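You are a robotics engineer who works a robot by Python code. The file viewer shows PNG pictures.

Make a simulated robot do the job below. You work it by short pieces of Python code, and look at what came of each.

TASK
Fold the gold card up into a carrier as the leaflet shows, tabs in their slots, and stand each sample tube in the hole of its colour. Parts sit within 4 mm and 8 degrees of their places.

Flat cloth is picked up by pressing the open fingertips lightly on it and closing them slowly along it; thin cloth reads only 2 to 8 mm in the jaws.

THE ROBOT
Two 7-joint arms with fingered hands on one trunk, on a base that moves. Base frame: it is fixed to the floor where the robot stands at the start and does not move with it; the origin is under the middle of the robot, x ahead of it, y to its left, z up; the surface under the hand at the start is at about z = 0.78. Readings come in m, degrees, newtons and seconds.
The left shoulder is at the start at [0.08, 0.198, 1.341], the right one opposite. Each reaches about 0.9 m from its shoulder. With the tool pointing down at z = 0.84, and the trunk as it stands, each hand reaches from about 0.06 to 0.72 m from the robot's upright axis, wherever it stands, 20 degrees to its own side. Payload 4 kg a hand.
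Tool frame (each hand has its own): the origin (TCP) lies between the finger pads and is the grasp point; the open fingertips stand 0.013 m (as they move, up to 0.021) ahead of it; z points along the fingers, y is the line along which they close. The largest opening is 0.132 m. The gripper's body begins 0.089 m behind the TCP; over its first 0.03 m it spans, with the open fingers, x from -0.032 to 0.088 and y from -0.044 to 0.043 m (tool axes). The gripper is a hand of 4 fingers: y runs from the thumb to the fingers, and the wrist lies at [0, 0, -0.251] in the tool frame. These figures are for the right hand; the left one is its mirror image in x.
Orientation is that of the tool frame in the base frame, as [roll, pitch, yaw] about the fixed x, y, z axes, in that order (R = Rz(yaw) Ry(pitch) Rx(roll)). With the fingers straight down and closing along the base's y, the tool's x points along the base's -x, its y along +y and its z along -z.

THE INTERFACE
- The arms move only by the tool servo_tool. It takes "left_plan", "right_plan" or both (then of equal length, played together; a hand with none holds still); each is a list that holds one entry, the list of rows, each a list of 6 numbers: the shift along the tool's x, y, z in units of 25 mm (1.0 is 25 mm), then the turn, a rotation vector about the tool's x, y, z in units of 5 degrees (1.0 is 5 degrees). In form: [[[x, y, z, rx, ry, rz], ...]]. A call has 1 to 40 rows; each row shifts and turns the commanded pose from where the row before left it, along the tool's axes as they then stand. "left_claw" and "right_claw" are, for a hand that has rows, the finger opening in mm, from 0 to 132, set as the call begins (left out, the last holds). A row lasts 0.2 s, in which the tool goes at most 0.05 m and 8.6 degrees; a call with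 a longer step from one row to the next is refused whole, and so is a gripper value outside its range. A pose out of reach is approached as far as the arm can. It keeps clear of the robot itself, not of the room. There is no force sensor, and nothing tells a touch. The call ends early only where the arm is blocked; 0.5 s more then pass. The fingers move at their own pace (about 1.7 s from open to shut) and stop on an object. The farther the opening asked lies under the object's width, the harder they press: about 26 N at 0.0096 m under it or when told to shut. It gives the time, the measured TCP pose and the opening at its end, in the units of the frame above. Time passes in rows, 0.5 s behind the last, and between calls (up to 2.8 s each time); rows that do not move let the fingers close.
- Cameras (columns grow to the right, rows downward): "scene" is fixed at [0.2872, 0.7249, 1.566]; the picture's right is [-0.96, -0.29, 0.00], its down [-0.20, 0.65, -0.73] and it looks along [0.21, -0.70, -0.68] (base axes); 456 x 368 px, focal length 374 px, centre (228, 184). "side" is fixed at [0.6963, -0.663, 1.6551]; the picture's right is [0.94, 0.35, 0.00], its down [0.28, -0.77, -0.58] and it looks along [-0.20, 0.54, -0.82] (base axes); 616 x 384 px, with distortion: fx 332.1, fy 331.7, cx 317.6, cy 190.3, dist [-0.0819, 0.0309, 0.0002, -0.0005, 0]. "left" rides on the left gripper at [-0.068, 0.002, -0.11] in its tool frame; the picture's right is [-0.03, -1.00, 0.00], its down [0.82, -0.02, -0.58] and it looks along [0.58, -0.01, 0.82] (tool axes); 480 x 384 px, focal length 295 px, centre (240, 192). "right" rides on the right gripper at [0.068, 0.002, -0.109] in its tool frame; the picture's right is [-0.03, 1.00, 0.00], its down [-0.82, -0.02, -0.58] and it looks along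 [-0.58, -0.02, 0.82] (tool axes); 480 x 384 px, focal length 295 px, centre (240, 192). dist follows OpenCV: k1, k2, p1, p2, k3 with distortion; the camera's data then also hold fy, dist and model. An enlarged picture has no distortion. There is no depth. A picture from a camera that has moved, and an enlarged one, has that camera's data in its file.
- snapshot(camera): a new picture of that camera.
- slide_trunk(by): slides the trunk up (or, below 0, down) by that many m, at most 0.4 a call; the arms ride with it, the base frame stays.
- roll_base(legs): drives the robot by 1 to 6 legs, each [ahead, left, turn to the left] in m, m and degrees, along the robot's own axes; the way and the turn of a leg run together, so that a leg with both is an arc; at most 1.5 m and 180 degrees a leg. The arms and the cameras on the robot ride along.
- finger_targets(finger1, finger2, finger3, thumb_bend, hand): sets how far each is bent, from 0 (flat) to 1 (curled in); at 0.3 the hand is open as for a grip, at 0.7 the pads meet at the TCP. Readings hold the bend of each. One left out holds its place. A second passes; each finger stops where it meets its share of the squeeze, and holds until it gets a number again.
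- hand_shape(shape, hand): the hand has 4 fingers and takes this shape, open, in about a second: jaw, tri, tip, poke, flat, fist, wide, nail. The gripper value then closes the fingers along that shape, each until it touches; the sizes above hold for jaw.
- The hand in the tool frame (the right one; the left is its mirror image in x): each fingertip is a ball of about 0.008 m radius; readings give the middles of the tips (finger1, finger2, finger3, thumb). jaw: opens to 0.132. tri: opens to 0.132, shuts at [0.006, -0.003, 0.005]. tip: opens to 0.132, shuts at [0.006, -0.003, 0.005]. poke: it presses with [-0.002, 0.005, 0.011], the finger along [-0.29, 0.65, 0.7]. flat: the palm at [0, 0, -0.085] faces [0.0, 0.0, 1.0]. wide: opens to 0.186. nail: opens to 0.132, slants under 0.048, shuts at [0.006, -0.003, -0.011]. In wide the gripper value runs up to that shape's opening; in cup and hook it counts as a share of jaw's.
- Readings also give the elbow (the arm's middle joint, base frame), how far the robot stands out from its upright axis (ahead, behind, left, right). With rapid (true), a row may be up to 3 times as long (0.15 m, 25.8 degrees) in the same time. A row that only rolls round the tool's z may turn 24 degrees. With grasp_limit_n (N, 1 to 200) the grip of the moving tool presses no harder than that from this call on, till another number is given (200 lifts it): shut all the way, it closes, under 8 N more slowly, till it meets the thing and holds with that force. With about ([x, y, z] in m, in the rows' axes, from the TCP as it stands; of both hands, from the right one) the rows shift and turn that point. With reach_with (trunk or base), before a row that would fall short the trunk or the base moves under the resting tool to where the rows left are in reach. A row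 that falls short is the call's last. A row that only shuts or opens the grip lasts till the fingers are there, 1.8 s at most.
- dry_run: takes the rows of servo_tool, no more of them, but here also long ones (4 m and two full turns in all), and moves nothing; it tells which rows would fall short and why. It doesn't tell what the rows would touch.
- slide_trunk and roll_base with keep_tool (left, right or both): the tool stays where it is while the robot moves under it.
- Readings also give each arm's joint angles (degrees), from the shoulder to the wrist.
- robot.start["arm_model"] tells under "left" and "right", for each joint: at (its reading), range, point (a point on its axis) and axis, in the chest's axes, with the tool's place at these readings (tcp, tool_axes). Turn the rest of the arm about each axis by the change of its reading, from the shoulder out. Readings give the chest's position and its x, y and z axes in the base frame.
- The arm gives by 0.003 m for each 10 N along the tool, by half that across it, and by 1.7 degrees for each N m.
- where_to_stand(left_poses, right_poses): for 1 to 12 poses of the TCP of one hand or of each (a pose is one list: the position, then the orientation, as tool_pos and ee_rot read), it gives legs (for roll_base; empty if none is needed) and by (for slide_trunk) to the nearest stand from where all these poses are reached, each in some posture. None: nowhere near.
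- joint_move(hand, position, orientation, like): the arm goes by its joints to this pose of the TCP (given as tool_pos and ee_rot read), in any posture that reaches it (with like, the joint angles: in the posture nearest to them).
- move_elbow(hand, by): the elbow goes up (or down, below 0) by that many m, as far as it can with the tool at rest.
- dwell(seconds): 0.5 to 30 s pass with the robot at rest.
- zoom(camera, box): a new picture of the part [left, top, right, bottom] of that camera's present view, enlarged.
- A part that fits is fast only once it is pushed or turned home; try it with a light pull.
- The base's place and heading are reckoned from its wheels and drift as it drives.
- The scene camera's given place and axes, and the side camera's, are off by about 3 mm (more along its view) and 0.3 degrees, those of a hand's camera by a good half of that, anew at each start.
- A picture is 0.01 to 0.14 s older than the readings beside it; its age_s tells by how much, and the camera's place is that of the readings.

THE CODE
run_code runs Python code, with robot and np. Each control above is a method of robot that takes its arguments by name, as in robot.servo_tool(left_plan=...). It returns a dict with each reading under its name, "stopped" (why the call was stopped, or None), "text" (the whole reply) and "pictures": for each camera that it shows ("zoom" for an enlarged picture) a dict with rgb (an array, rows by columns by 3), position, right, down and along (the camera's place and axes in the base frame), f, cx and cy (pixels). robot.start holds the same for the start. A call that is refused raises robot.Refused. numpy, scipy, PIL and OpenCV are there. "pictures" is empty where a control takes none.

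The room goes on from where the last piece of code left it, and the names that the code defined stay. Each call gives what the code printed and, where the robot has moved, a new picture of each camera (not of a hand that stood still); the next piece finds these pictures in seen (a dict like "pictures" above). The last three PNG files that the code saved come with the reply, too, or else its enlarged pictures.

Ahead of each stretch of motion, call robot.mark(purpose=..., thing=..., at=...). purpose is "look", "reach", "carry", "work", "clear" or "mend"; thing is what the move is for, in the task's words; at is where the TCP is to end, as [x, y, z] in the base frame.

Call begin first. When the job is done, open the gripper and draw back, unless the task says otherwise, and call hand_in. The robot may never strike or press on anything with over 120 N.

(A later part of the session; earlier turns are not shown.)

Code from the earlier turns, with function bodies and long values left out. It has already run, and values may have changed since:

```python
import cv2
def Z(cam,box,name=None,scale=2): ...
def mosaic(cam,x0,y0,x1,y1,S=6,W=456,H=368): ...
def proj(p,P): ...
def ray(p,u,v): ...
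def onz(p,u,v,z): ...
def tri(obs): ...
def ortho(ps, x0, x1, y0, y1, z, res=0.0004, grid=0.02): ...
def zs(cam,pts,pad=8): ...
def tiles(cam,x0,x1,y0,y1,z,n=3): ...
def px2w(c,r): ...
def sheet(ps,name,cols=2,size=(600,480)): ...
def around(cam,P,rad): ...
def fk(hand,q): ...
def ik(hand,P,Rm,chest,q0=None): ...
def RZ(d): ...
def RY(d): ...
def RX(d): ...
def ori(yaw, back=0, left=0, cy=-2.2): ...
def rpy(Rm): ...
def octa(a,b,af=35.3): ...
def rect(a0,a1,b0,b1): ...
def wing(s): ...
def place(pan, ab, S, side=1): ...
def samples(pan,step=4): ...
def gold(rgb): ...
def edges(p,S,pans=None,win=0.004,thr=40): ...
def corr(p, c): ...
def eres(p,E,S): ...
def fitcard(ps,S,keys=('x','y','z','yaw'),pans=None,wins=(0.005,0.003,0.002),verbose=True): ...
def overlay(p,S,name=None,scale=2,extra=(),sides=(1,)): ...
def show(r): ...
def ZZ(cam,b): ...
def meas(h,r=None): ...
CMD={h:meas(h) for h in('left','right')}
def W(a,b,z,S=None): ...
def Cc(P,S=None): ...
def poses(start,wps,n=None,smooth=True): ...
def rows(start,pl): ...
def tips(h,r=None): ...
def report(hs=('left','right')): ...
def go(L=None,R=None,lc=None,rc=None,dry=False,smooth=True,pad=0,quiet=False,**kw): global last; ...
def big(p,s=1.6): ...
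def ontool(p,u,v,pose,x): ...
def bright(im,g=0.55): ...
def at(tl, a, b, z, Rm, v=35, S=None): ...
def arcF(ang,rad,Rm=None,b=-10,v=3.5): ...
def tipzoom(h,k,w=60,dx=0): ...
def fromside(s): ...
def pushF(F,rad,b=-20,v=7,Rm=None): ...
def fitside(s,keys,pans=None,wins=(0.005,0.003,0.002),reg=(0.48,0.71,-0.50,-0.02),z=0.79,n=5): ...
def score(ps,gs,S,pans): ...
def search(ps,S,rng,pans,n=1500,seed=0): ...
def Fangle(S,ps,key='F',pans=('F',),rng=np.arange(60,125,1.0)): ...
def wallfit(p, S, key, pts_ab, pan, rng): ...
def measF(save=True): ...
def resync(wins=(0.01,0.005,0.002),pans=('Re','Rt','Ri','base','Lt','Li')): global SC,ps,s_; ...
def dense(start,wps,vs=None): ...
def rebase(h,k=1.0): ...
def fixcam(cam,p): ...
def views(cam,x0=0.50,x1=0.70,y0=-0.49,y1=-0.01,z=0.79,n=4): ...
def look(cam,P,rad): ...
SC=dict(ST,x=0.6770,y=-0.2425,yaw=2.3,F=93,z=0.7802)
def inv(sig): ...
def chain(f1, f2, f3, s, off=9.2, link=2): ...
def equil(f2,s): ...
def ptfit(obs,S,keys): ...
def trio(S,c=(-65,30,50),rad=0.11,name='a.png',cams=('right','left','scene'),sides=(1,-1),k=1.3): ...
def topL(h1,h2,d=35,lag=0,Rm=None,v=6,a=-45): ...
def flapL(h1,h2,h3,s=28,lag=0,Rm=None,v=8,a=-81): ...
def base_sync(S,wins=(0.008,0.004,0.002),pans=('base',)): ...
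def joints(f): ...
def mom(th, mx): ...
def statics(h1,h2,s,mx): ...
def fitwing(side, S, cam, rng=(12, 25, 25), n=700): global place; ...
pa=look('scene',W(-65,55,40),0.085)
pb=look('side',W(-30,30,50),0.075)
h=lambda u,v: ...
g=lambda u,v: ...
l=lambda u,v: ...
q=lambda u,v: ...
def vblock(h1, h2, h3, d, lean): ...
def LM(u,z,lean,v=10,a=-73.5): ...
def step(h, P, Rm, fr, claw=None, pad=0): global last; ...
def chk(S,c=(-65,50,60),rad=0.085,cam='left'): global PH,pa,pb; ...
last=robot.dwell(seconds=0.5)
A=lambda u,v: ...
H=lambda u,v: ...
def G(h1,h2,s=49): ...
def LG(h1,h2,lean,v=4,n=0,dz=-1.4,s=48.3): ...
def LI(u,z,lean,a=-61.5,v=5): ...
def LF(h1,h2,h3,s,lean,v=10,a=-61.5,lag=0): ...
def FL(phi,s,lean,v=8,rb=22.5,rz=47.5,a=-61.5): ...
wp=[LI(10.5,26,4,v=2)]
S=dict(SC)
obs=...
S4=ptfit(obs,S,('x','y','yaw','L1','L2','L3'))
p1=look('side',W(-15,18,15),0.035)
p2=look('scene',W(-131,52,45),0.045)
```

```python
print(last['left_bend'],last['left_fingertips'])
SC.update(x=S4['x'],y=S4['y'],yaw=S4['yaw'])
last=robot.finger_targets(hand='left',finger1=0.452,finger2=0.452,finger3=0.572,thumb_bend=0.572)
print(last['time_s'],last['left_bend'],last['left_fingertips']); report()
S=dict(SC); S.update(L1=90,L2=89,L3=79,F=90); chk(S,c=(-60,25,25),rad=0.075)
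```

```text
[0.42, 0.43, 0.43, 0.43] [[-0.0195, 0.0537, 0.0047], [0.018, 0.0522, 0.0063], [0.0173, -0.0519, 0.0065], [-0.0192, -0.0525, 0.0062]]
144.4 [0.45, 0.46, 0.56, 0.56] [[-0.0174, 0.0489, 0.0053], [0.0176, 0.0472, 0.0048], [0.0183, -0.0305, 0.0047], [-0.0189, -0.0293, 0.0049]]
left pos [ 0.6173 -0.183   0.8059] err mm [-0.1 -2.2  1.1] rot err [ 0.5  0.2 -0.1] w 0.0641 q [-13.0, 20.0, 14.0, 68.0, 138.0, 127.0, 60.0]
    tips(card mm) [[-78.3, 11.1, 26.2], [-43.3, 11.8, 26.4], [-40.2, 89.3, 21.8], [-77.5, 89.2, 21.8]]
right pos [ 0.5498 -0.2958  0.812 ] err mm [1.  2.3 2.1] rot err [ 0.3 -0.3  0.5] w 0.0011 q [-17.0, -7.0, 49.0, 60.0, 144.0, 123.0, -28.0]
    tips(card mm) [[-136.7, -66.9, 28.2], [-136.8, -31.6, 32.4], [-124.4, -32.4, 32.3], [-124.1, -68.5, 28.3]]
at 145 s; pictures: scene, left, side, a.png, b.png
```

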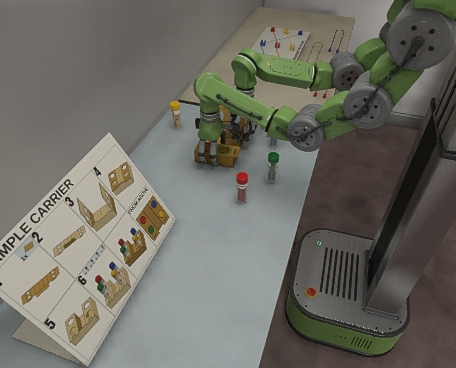

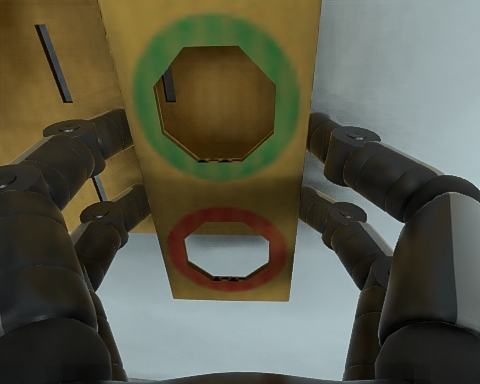

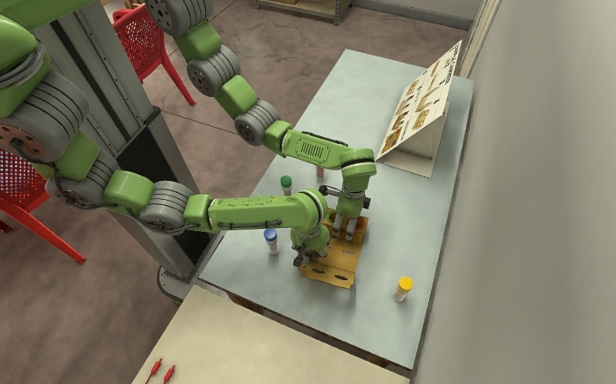

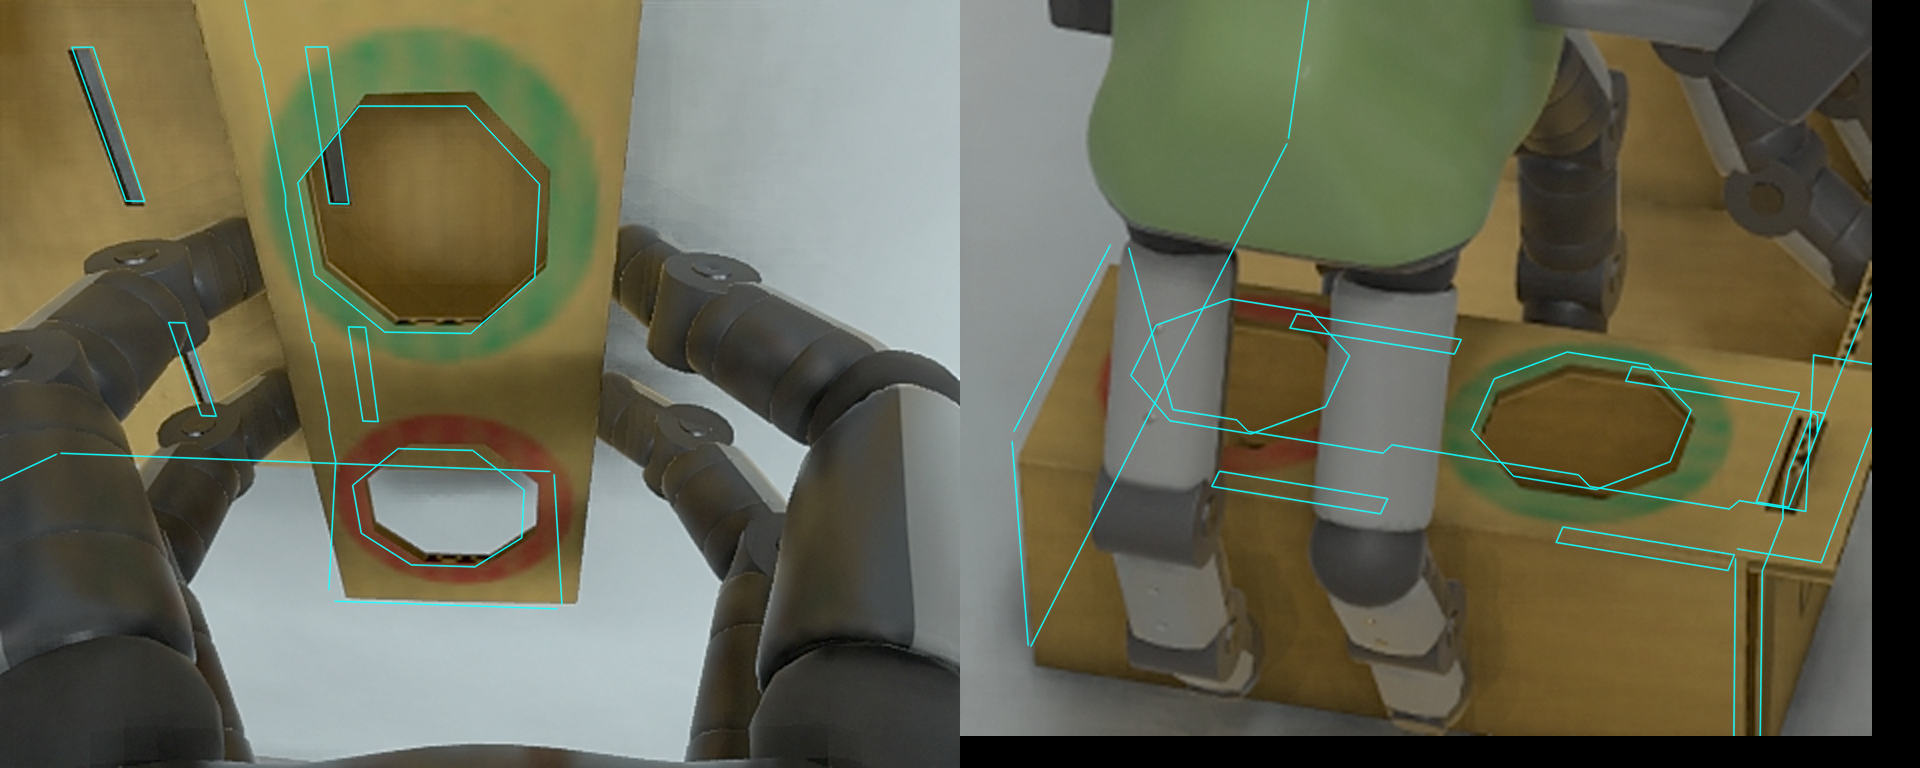

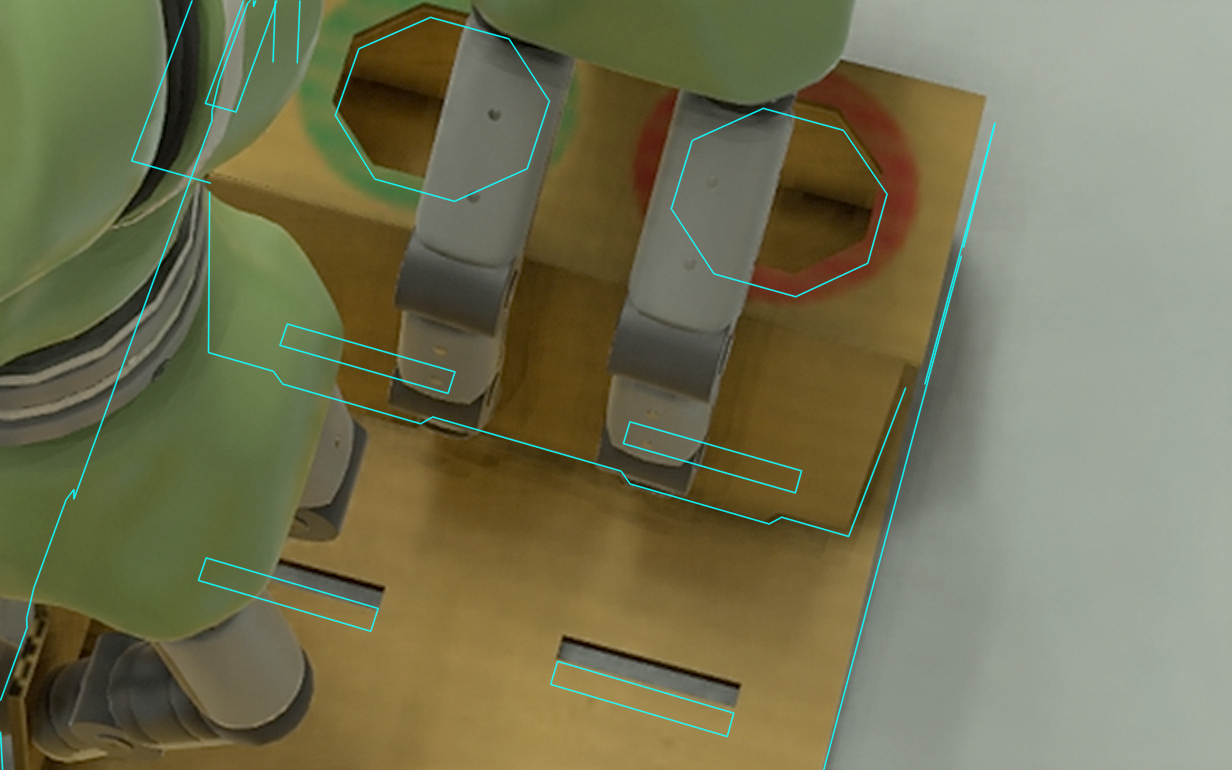

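```python
obs=[(pa,'Le',(0,78.6),-1,*A(1036,664)),(pa,'Lt',(0,178.6),-1,*A(1111,264)),(pa,'Lt',(0,124.1),-1,*A(1021,460)),(pa,'Lt',(-143.1,124.1),-1,*A(1832,568)),
(PH,'Lt',(0,178.6),-1,*H(347,597)),(PH,'Lt',(0,124.1),-1,*H(577,602)),(PH,'Lt',(-111.6,158.5),-1,*H(366,94)),(PH,'Lt',(-111.6,143.9),-1,*H(475,92)),(PH,'base',(-82.3,-22.3),1,*H(144,206)),(PH,'base',(-114.2,-26.9),1,*H(68,49)),(PH,'base',(-82.3,26.9),1,*H(350,204)),
(pb,'Li',(-6.3,221.7),-1,*H(849,535)),(pb,'Li',(-3,178.6),-1,*H(903,364)),(pb,'Lt',(0,178.6),-1,*H(919,363)),(pb,'Lt',(0,124.1),-1,*H(986,96)),(pb,'base',(-17.5,-22.3),1,*H(741,684)),(pb,'base',(-49.4,-22.3),1,*H(564,636)),(pb,'base',(-82.3,-22.3),1,*H(385,587))]
S.update(L1=89,L2=91,L3=72)
S4=ptfit(obs,S,('x','y','yaw','L1','L2','L3'))
S5=ptfit(obs,S,('x','y','yaw','L1','L2','L3','z','roll','pitch'))
print(Cc(tips('left'),S4)); print(joints((S4['L1'],S4['L2'])))
p1=look('side',W(-15,18,15),0.035); p2=look('scene',W(-131,52,45),0.045); p3=ZZ('right',[150,200,330,344])
sheet([bright(cv2.resize(p1['rgb'],None,fx=1.6,fy=1.6,interpolation=cv2.INTER_CUBIC),0.5),bright(cv2.resize(p2['rgb'],None,fx=1.7,fy=1.7,interpolation=cv2.INTER_CUBIC),0.6)],'a.png',2)
PR=robot.snapshot(camera='right')['pictures']['right']
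sheet([bright(cv2.resize(p['rgb'],None,fx=2,fy=2,interpolation=cv2.INTER_CUBIC),0.5) for p in (PR,p3)],'b.png',2)
sheet([bright(overlay(p,S4,None,2,sides=(-1,)),0.5) for p in (PR,p3)],'c.png',2)
```

```text
{'x': 0.6785, 'y': -0.2356, 'yaw': 4.163, 'L1': 89.8497, 'L2': 89.6906, 'L3': 72.1937} res [-0.  -0.1 -0.3 -0.2  0.  -1.8  0.8 -0.3  1.3  0.1  0.   0.2  0.2 -0.3
  0.1 -0.5  0.9 -0.2  0.5  0.2  1.  -0.5 -0.8 -0.2  0.3  0.2  0.8 -0.3
 -0.2  0.6  0.   0.7 -0.1  0.8 -0.4  1. ]
{'x': 0.6785, 'y': -0.2358, 'yaw': 4.0716, 'L1': 90.9135, 'L2': 89.2547, 'L3': 72.8481, 'z': 0.7813, 'roll': -1.1269, 'pitch': 0.0452} res [-0.1  0.2 -0.3 -0.2 -0.  -1.5  0.6  0.1  1.2  0.1 -0.1 -0.2  0.3 -0.2
  0.2 -0.4  0.1  0.3 -0.5  0.3  0.9 -0.3 -0.8 -0.2  0.3  0.3  0.8 -0.2
 -0.2  1.   0.1  0.1 -0.   0.2 -0.4  0.3]
[[-77.5   8.9  26.2]
 [-42.5   8.6  26.4]
 [-37.3  86.   21.8]
 [-74.5  86.9  21.8]]
[array([78.6,  2.6]), array([78.71933142, 48.09984352]), array([24.22108522, 48.53706283])]
at 145 s; pictures: a.png, b.png, c.png
```

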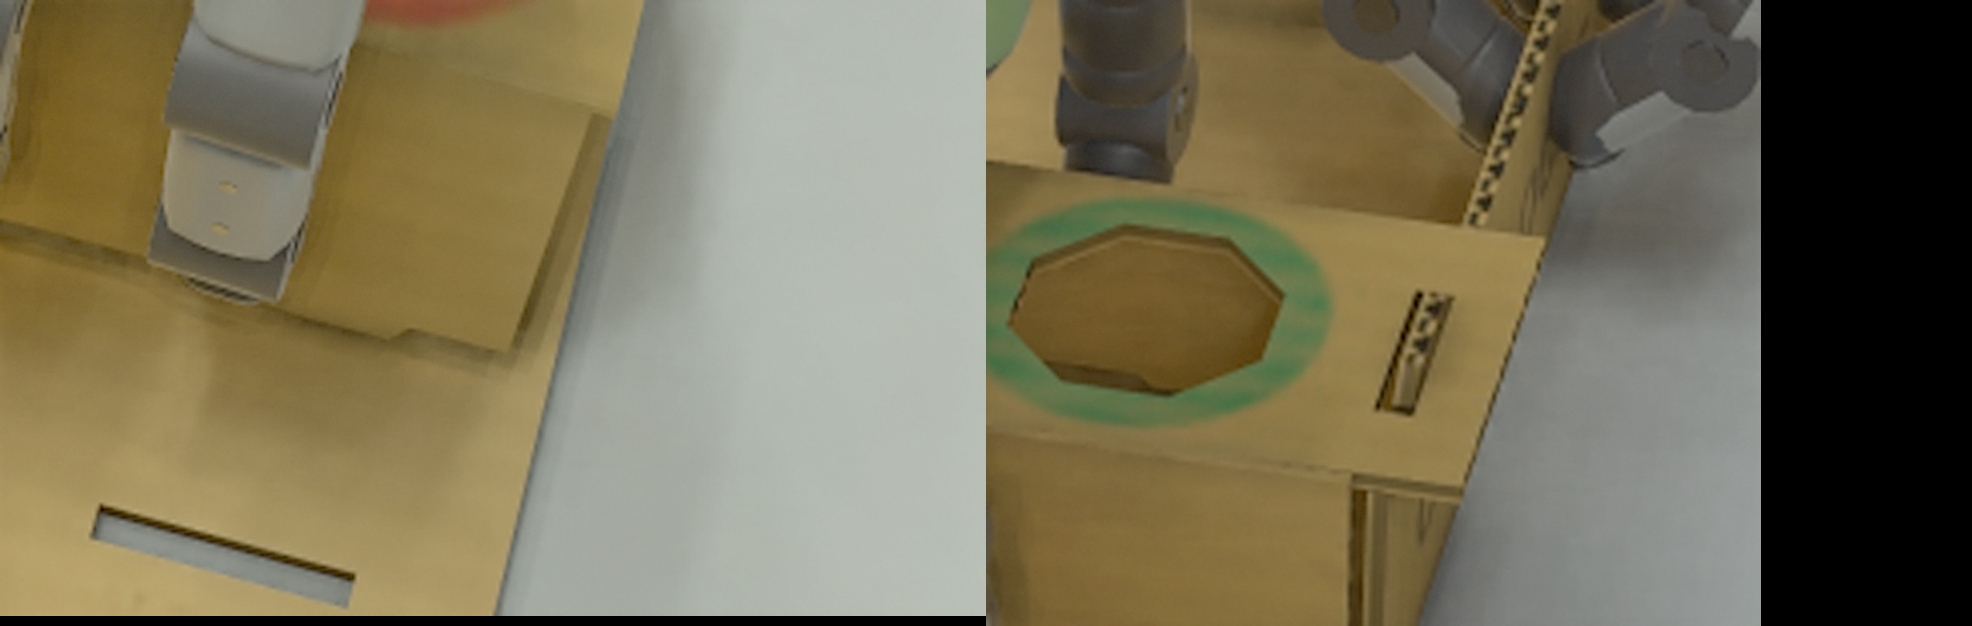

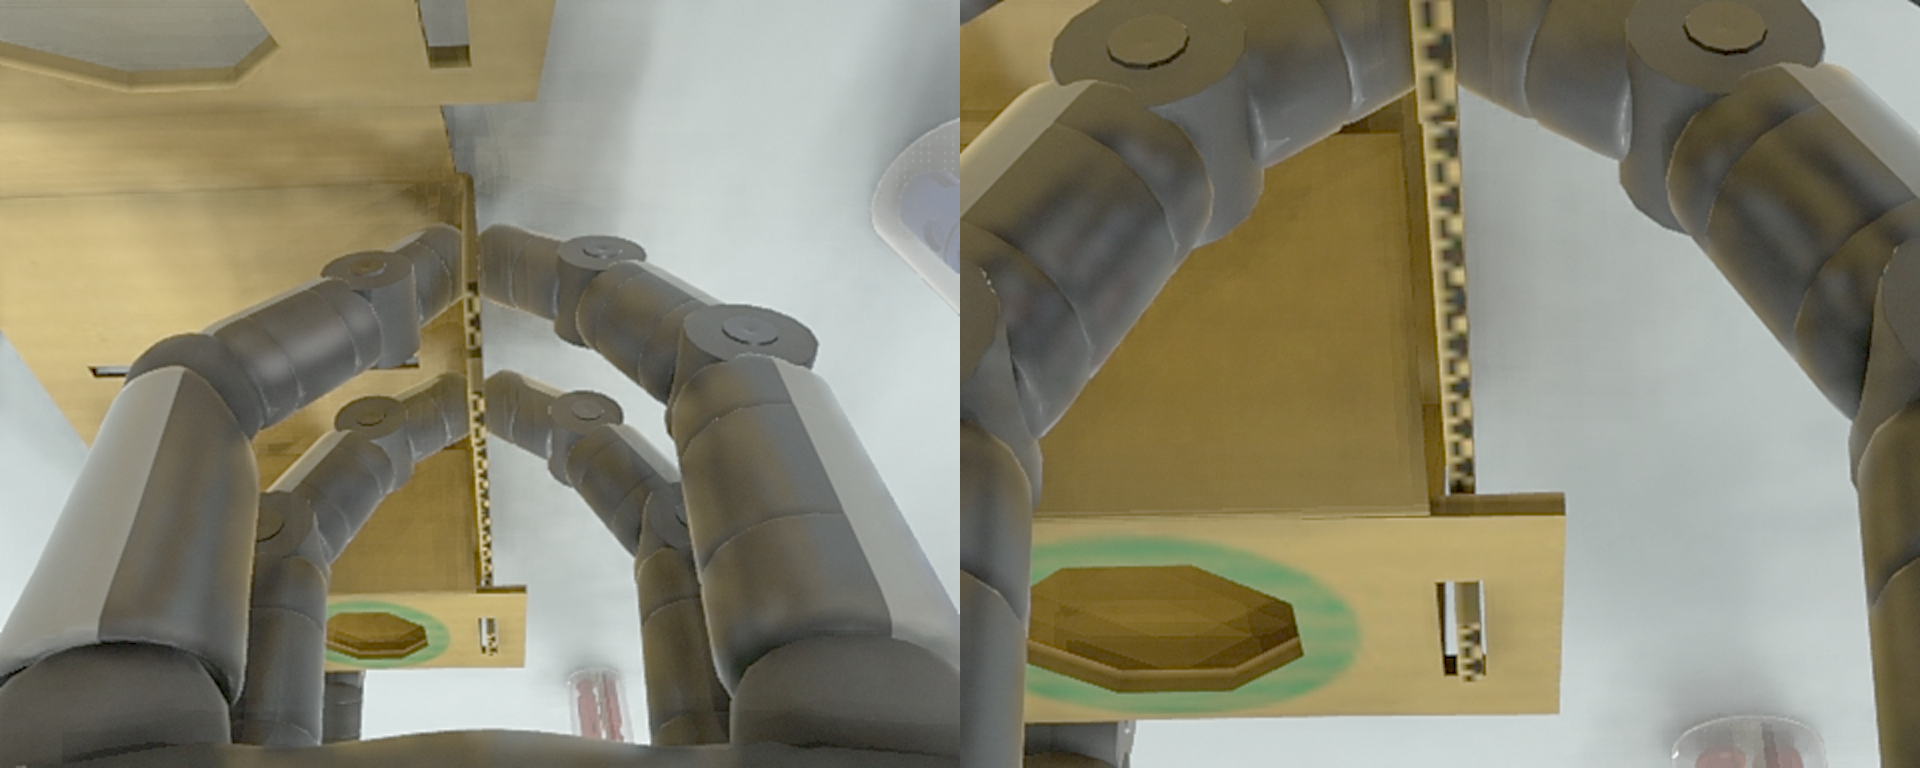

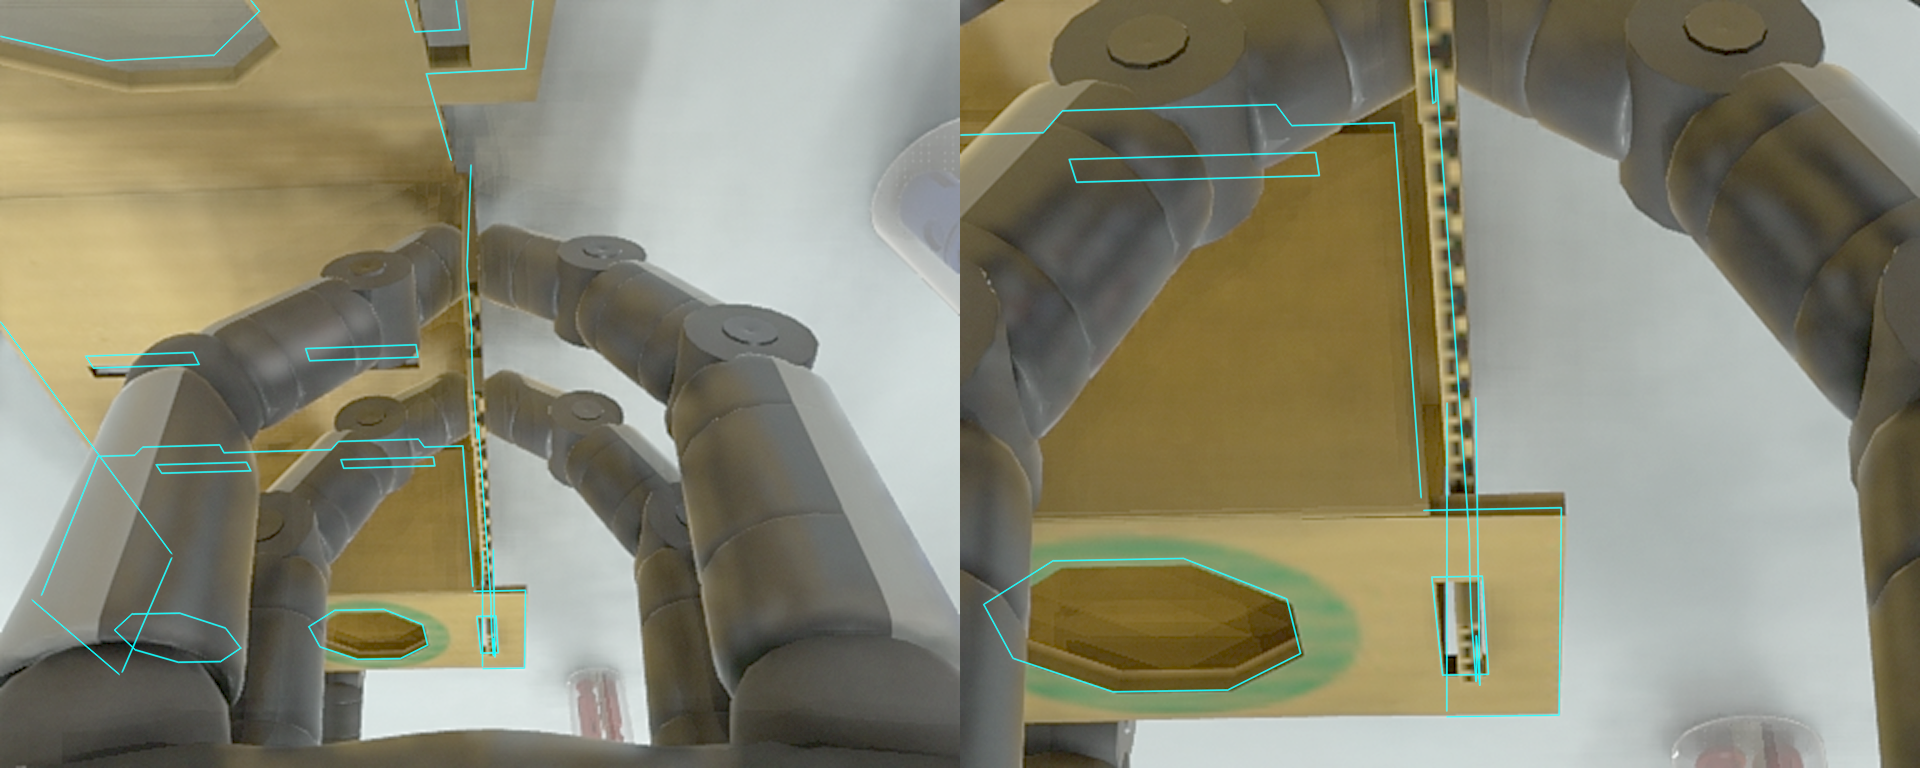

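```python
P0,R0_=CMD['left']; c=P0+R0_@np.array([0,-0.03,0.005]); Rr=RX(-1.0)
P1=c+Rr@(P0-c)+[0,-0.003,0]
step('left',P1,Rr@R0_,[0.5,1.0]); report(['right'])
last=robot.finger_targets(hand='left',finger1=0.485,finger2=0.485,finger3=0.585,thumb_bend=0.585)
print(last['time_s'],last['left_bend'],last['left_fingertips']); report()
S=dict(S4); S.update(L1=90,L2=88,L3=80,F=90); chk(S,c=(-60,25,25),rad=0.075)
```

```text
None 145.5
left pos [ 0.6176 -0.184   0.806 ] err mm [ 0.2 -0.3  0.7] rot err [0.6 0.1 0.4] w 0.0654 q [-13.0, 20.0, 14.0, 69.0, 139.0, 127.0, 60.0]
    tips(card mm) [[-77.5, 8.4, 27.7], [-42.3, 6.6, 27.4], [-40.2, 88.1, 20.6], [-77.5, 87.9, 21.4]]
right pos [ 0.5494 -0.2962  0.8117] err mm [0.6 1.9 1.8] rot err [ 0.1 -0.4  0.4] w 0.0011 q [-17.0, -7.0, 49.0, 60.0, 144.0, 123.0, -27.0]
    tips(card mm) [[-137.1, -67.3, 27.9], [-137.2, -31.9, 32.0], [-124.8, -32.8, 31.9], [-124.5, -68.9, 28.1]]
146.8 [0.5, 0.46, 0.57, 0.58] [[-0.0175, 0.0416, 0.006], [0.0172, 0.0484, 0.0049], [0.0183, -0.0303, 0.0056], [-0.0189, -0.0304, 0.0064]]
left pos [ 0.6177 -0.1843  0.8056] err mm [ 0.3 -0.6  0.3] rot err [0.7 0.1 0.4] w 0.0565 q [-13.0, 20.0, 14.0, 69.0, 139.0, 127.0, 60.0]
    tips(card mm) [[-77.5, 16.8, 25.3], [-42.9, 9.4, 26.8], [-40.2, 87.8, 20.2], [-77.4, 88.6, 19.5]]
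right pos [ 0.5487 -0.2977  0.8127] err mm [-0.1  0.4  2.8] rot err [ 0.2 -0.3  0.2] w 0.001 q [-17.0, -7.0, 49.0, 60.0, 144.0, 123.0, -27.0]
    tips(card mm) [[-139.2, -70.4, 29.5], [-138.1, -33.2, 33.5], [-125.5, -34.3, 32.9], [-126.1, -69.3, 29.0]]
at 147 s; pictures: scene, left, side, a.png, b.png
```

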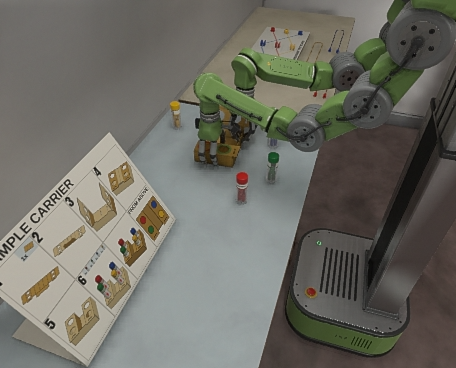

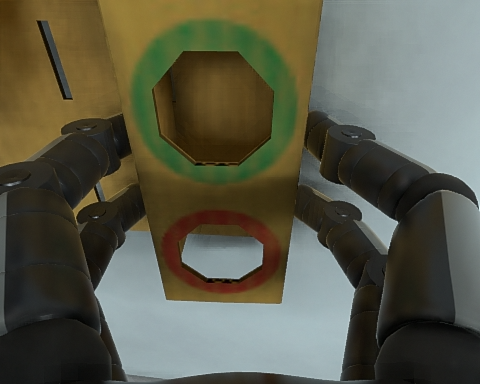

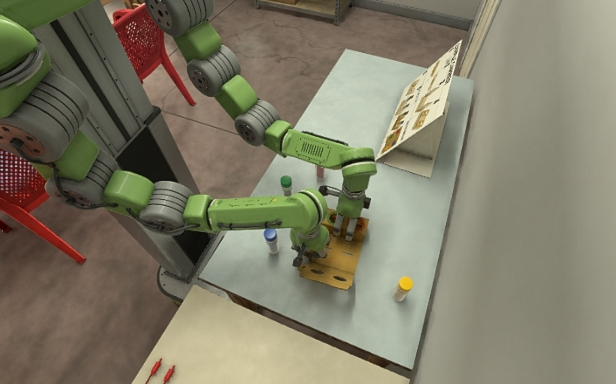

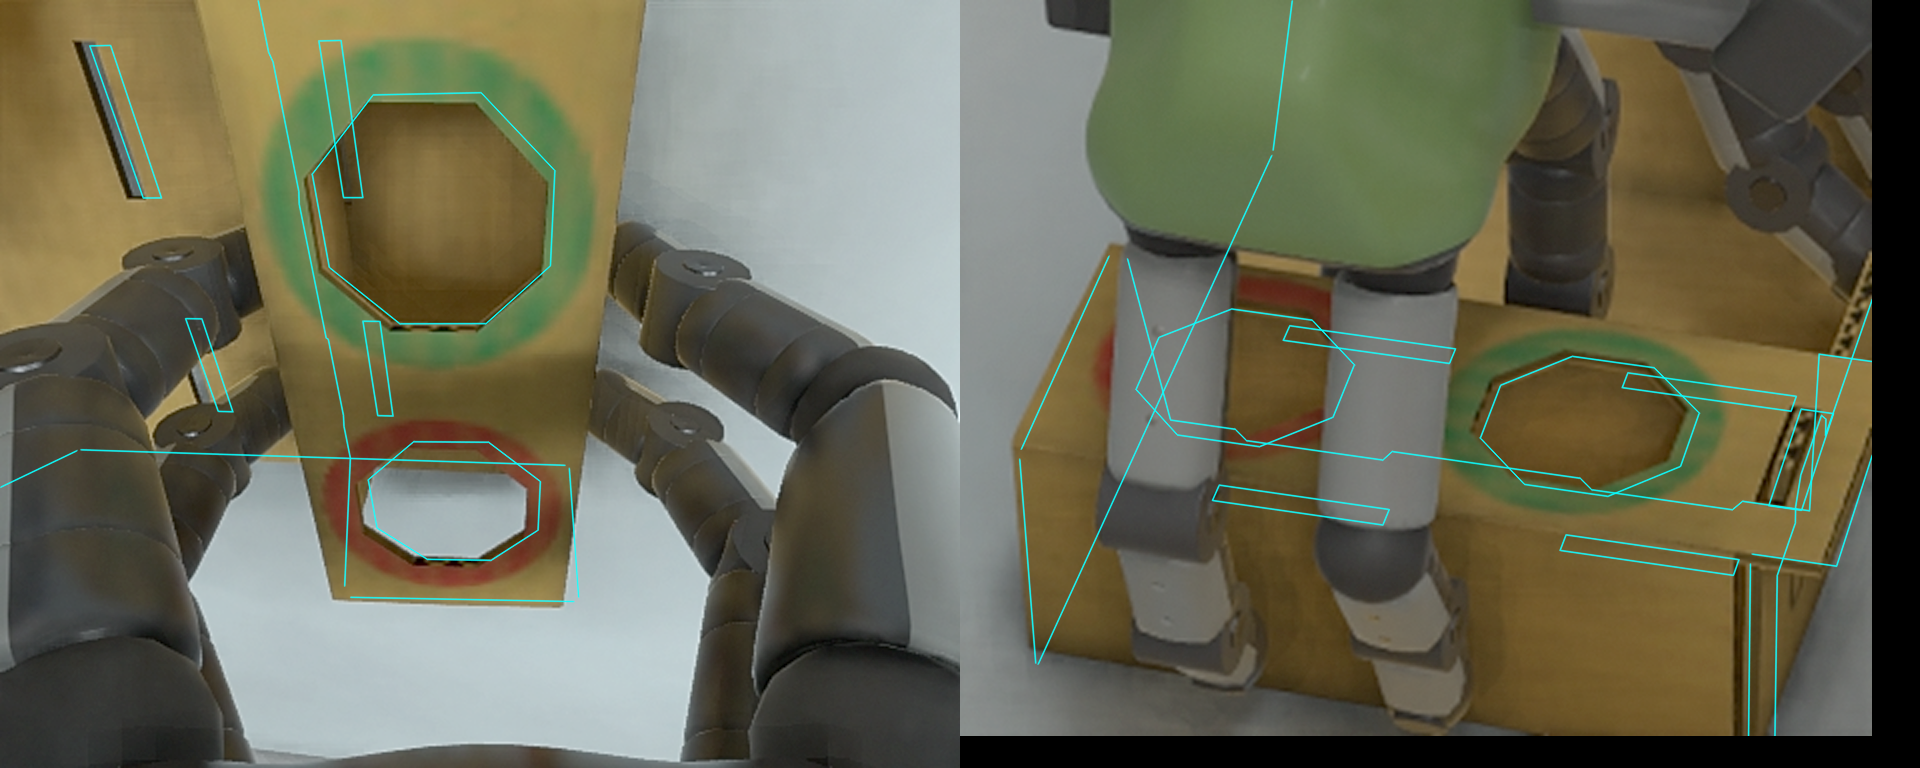

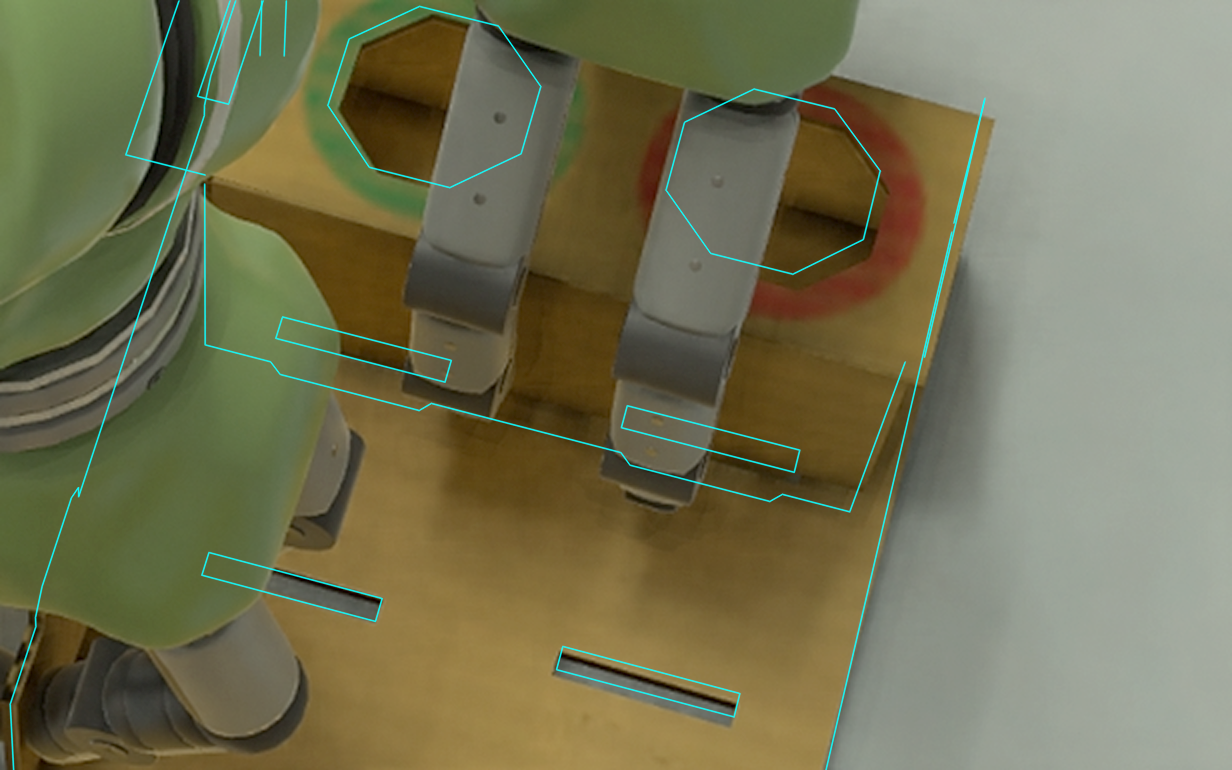

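```python
obs=[(pa,'Le',(0,78.6),-1,*A(1030,648)),(pa,'Lt',(0,178.6),-1,*A(1111,244)),(pa,'Lt',(0,124.1),-1,*A(1012,440)),(pa,'Lt',(-143.1,124.1),-1,*A(1821,566)),
(PH,'Lt',(0,178.6),-1,*H(333,599)),(PH,'Lt',(0,124.1),-1,*H(563,606)),(PH,'Lt',(-111.6,158.5),-1,*H(369,101)),(PH,'Lt',(-111.6,143.9),-1,*H(474,102)),(PH,'base',(-82.3,-22.3),1,*H(145,199)),(PH,'base',(-114.2,-26.9),1,*H(73,41)),
(pb,'Li',(-6.3,221.7),-1,*H(857,491)),(pb,'Lt',(0,178.6),-1,*H(924,385)),(pb,'Lt',(0,124.1),-1,*H(994,121)),(pb,'base',(-17.5,-22.3),1,*H(738,700)),(pb,'base',(-49.4,-22.3),1,*H(561,652)),(pb,'base',(-82.3,-22.3),1,*H(383,599))]
S.update(L1=90,L2=90,L3=90)
S4=ptfit(obs,S,('x','y','yaw','L1','L2','L3'))
S5=ptfit(obs,S,('x','y','yaw','L1','L2','L3','z','roll','pitch'))
print(Cc(tips('left'),S4)); print(joints((S4['L1'],S4['L2'])))
p1=look('side',W(-25,22,12),0.035); p2=ZZ('left',[140,40,290,160]); p3=ZZ('right',[150,200,330,344])
sheet([bright(cv2.resize(p1['rgb'],None,fx=1.6,fy=1.6,interpolation=cv2.INTER_CUBIC),0.45),bright(cv2.resize(p2['rgb'],None,fx=1.7,fy=1.7,interpolation=cv2.INTER_CUBIC),0.45)],'a.png',2)
sheet([bright(overlay(p1,S4,None,1.6,sides=(-1,)),0.5),bright(overlay(p3,S4,None,1.7,sides=(-1,)),0.5)],'b.png',2)
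```

```text
{'x': 0.679, 'y': -0.2394, 'yaw': 2.7478, 'L1': 89.775, 'L2': 88.5658, 'L3': 91.2612} res [ 0.1  0.  -0.   0.2  0.6 -0.9  0.6 -0.3  0.9 -0.4 -1.1  0.  -0.1  0.6
  0.1  0.6  0.9  0.1  0.9  0.7  0.3  0.1  0.1 -1.2 -0.3 -0.2 -0.6  0.8
 -0.5  0.2 -0.9  0.3]
{'x': 0.679, 'y': -0.2396, 'yaw': 2.6736, 'L1': 90.6423, 'L2': 88.3125, 'L3': 91.7383, 'z': 0.7812, 'roll': -0.9357, 'pitch': -0.1041} res [ 0.   0.1  0.   0.1  0.6 -0.7  0.5  0.1  0.8 -0.4 -1.3 -0.2  0.   0.6
  0.2  0.6  0.2  0.5  0.1  0.9  0.4  0.1  0.  -1.1 -0.3  0.1 -0.5  0.3
 -0.4 -0.3 -0.8 -0.1]
[[-77.1  16.5  25.3]
 [-42.6   8.9  26.8]
 [-39.5  87.3  20.2]
 [-76.7  88.3  19.5]]
[array([78.6,  2.6]), array([78.77870534, 48.09964906]), array([24.30155564, 49.67767309])]
at 147 s; pictures: a.png, b.png
```

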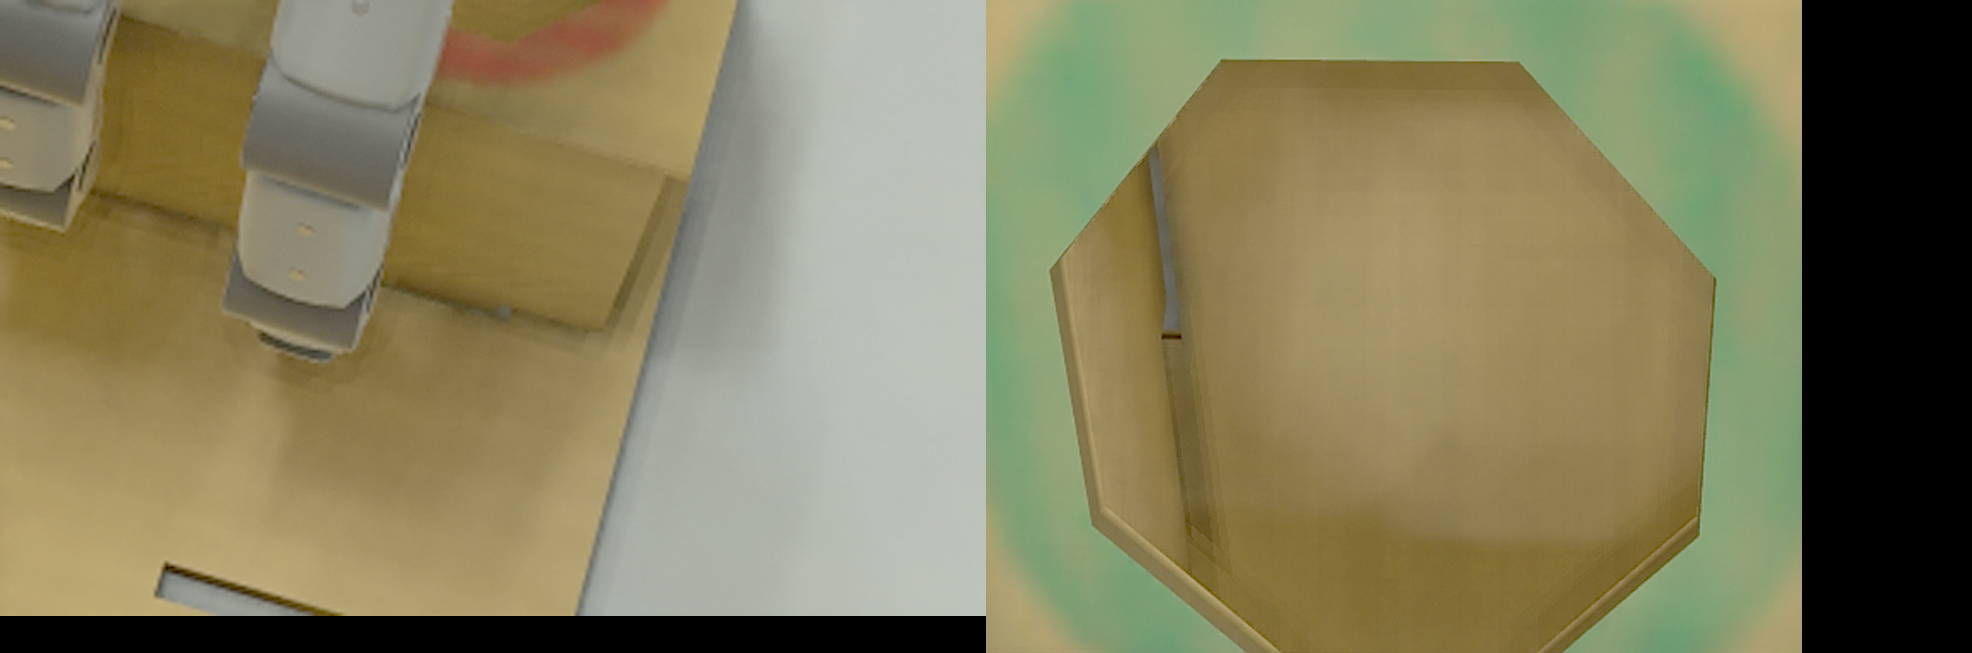

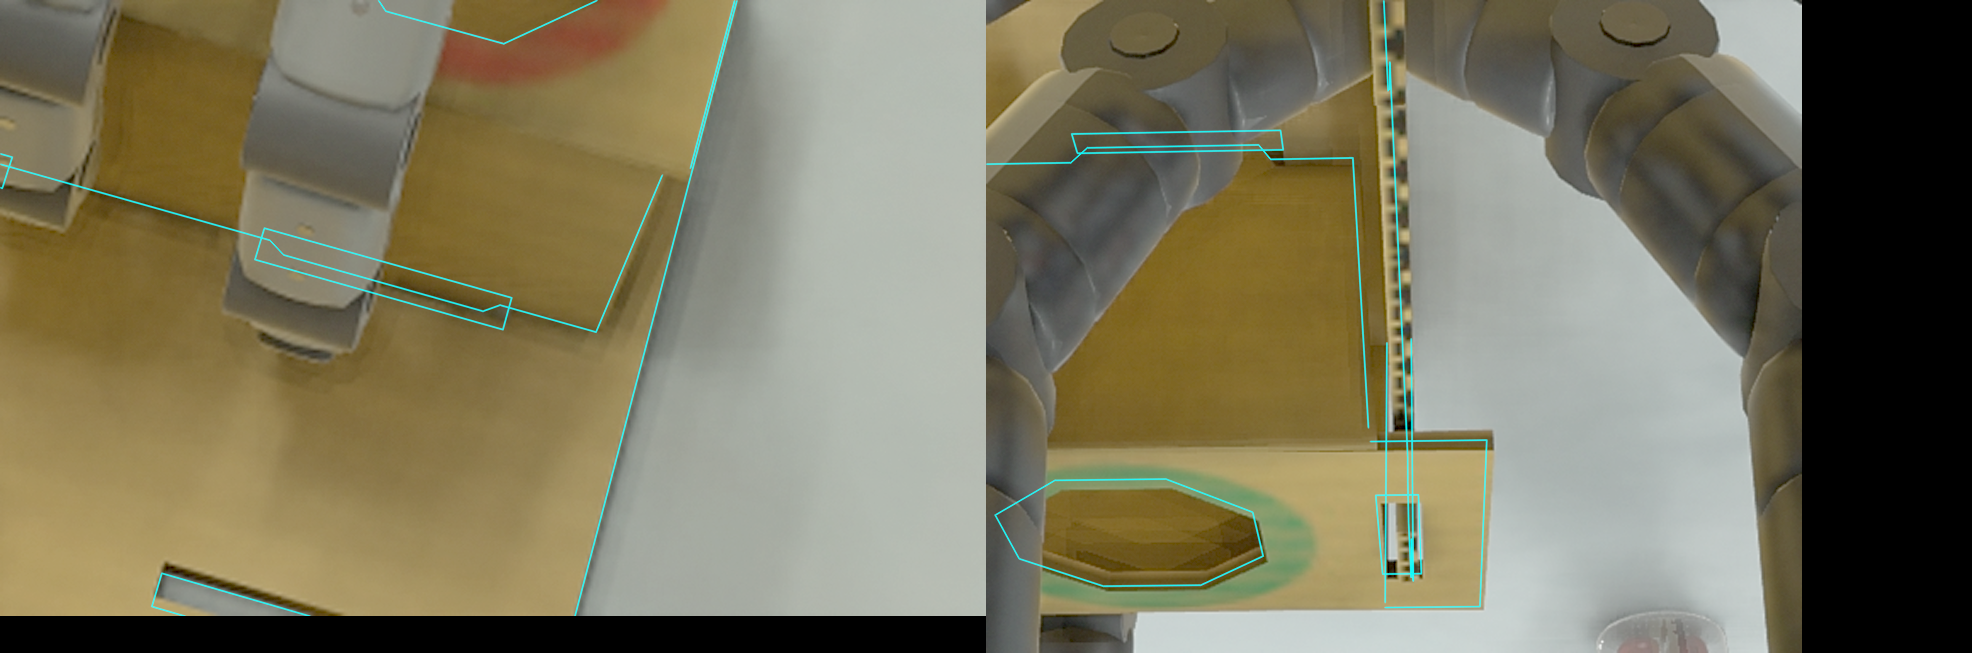

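```python
P0,R0_=CMD['left']; c=P0+R0_@np.array([0,-0.03,0.005]); Rr=RX(2.6)
P1=c+Rr@(P0-c)+[0,0,-0.001]
step('left',P1,Rr@R0_,[0.35,0.7,1.0]); report(['right']); print(last['left_bend'])
S=dict(S4); S.update(L1=90,L2=90.5,L3=89.5,F=90); chk(S,c=(-60,25,25),rad=0.075)
p1=look('side',W(-25,22,12),0.035); p2=ZZ('left',[140,40,290,160])
sheet([bright(cv2.resize(p1['rgb'],None,fx=1.6,fy=1.6,interpolation=cv2.INTER_CUBIC),0.45),bright(cv2.resize(p2['rgb'],None,fx=1.7,fy=1.7,interpolation=cv2.INTER_CUBIC),0.45)],'c.png',2)
```

```text
None 147.9
left pos [ 0.618  -0.1856  0.8052] err mm [ 0.6 -1.6  2.2] rot err [0.4 0.3 0.2] w 0.0555 q [-14.0, 20.0, 14.0, 67.0, 137.0, 127.0, 61.0]
    tips(card mm) [[-77.4, 15.7, 23.2], [-42.4, 12.1, 23.7], [-39.8, 83.7, 21.2], [-77.6, 85.0, 20.8]]
right pos [ 0.5486 -0.2976  0.8127] err mm [-0.2  0.5  2.8] rot err [ 0.2 -0.3  0.1] w 0.001 q [-17.0, -7.0, 49.0, 60.0, 144.0, 123.0, -27.0]
    tips(card mm) [[-139.3, -70.3, 29.5], [-138.2, -33.1, 33.5], [-125.6, -34.2, 32.9], [-126.3, -69.3, 29.0]]
[0.5, 0.48, 0.57, 0.58]
at 148 s; pictures: scene, side, a.png, b.png, c.png
```

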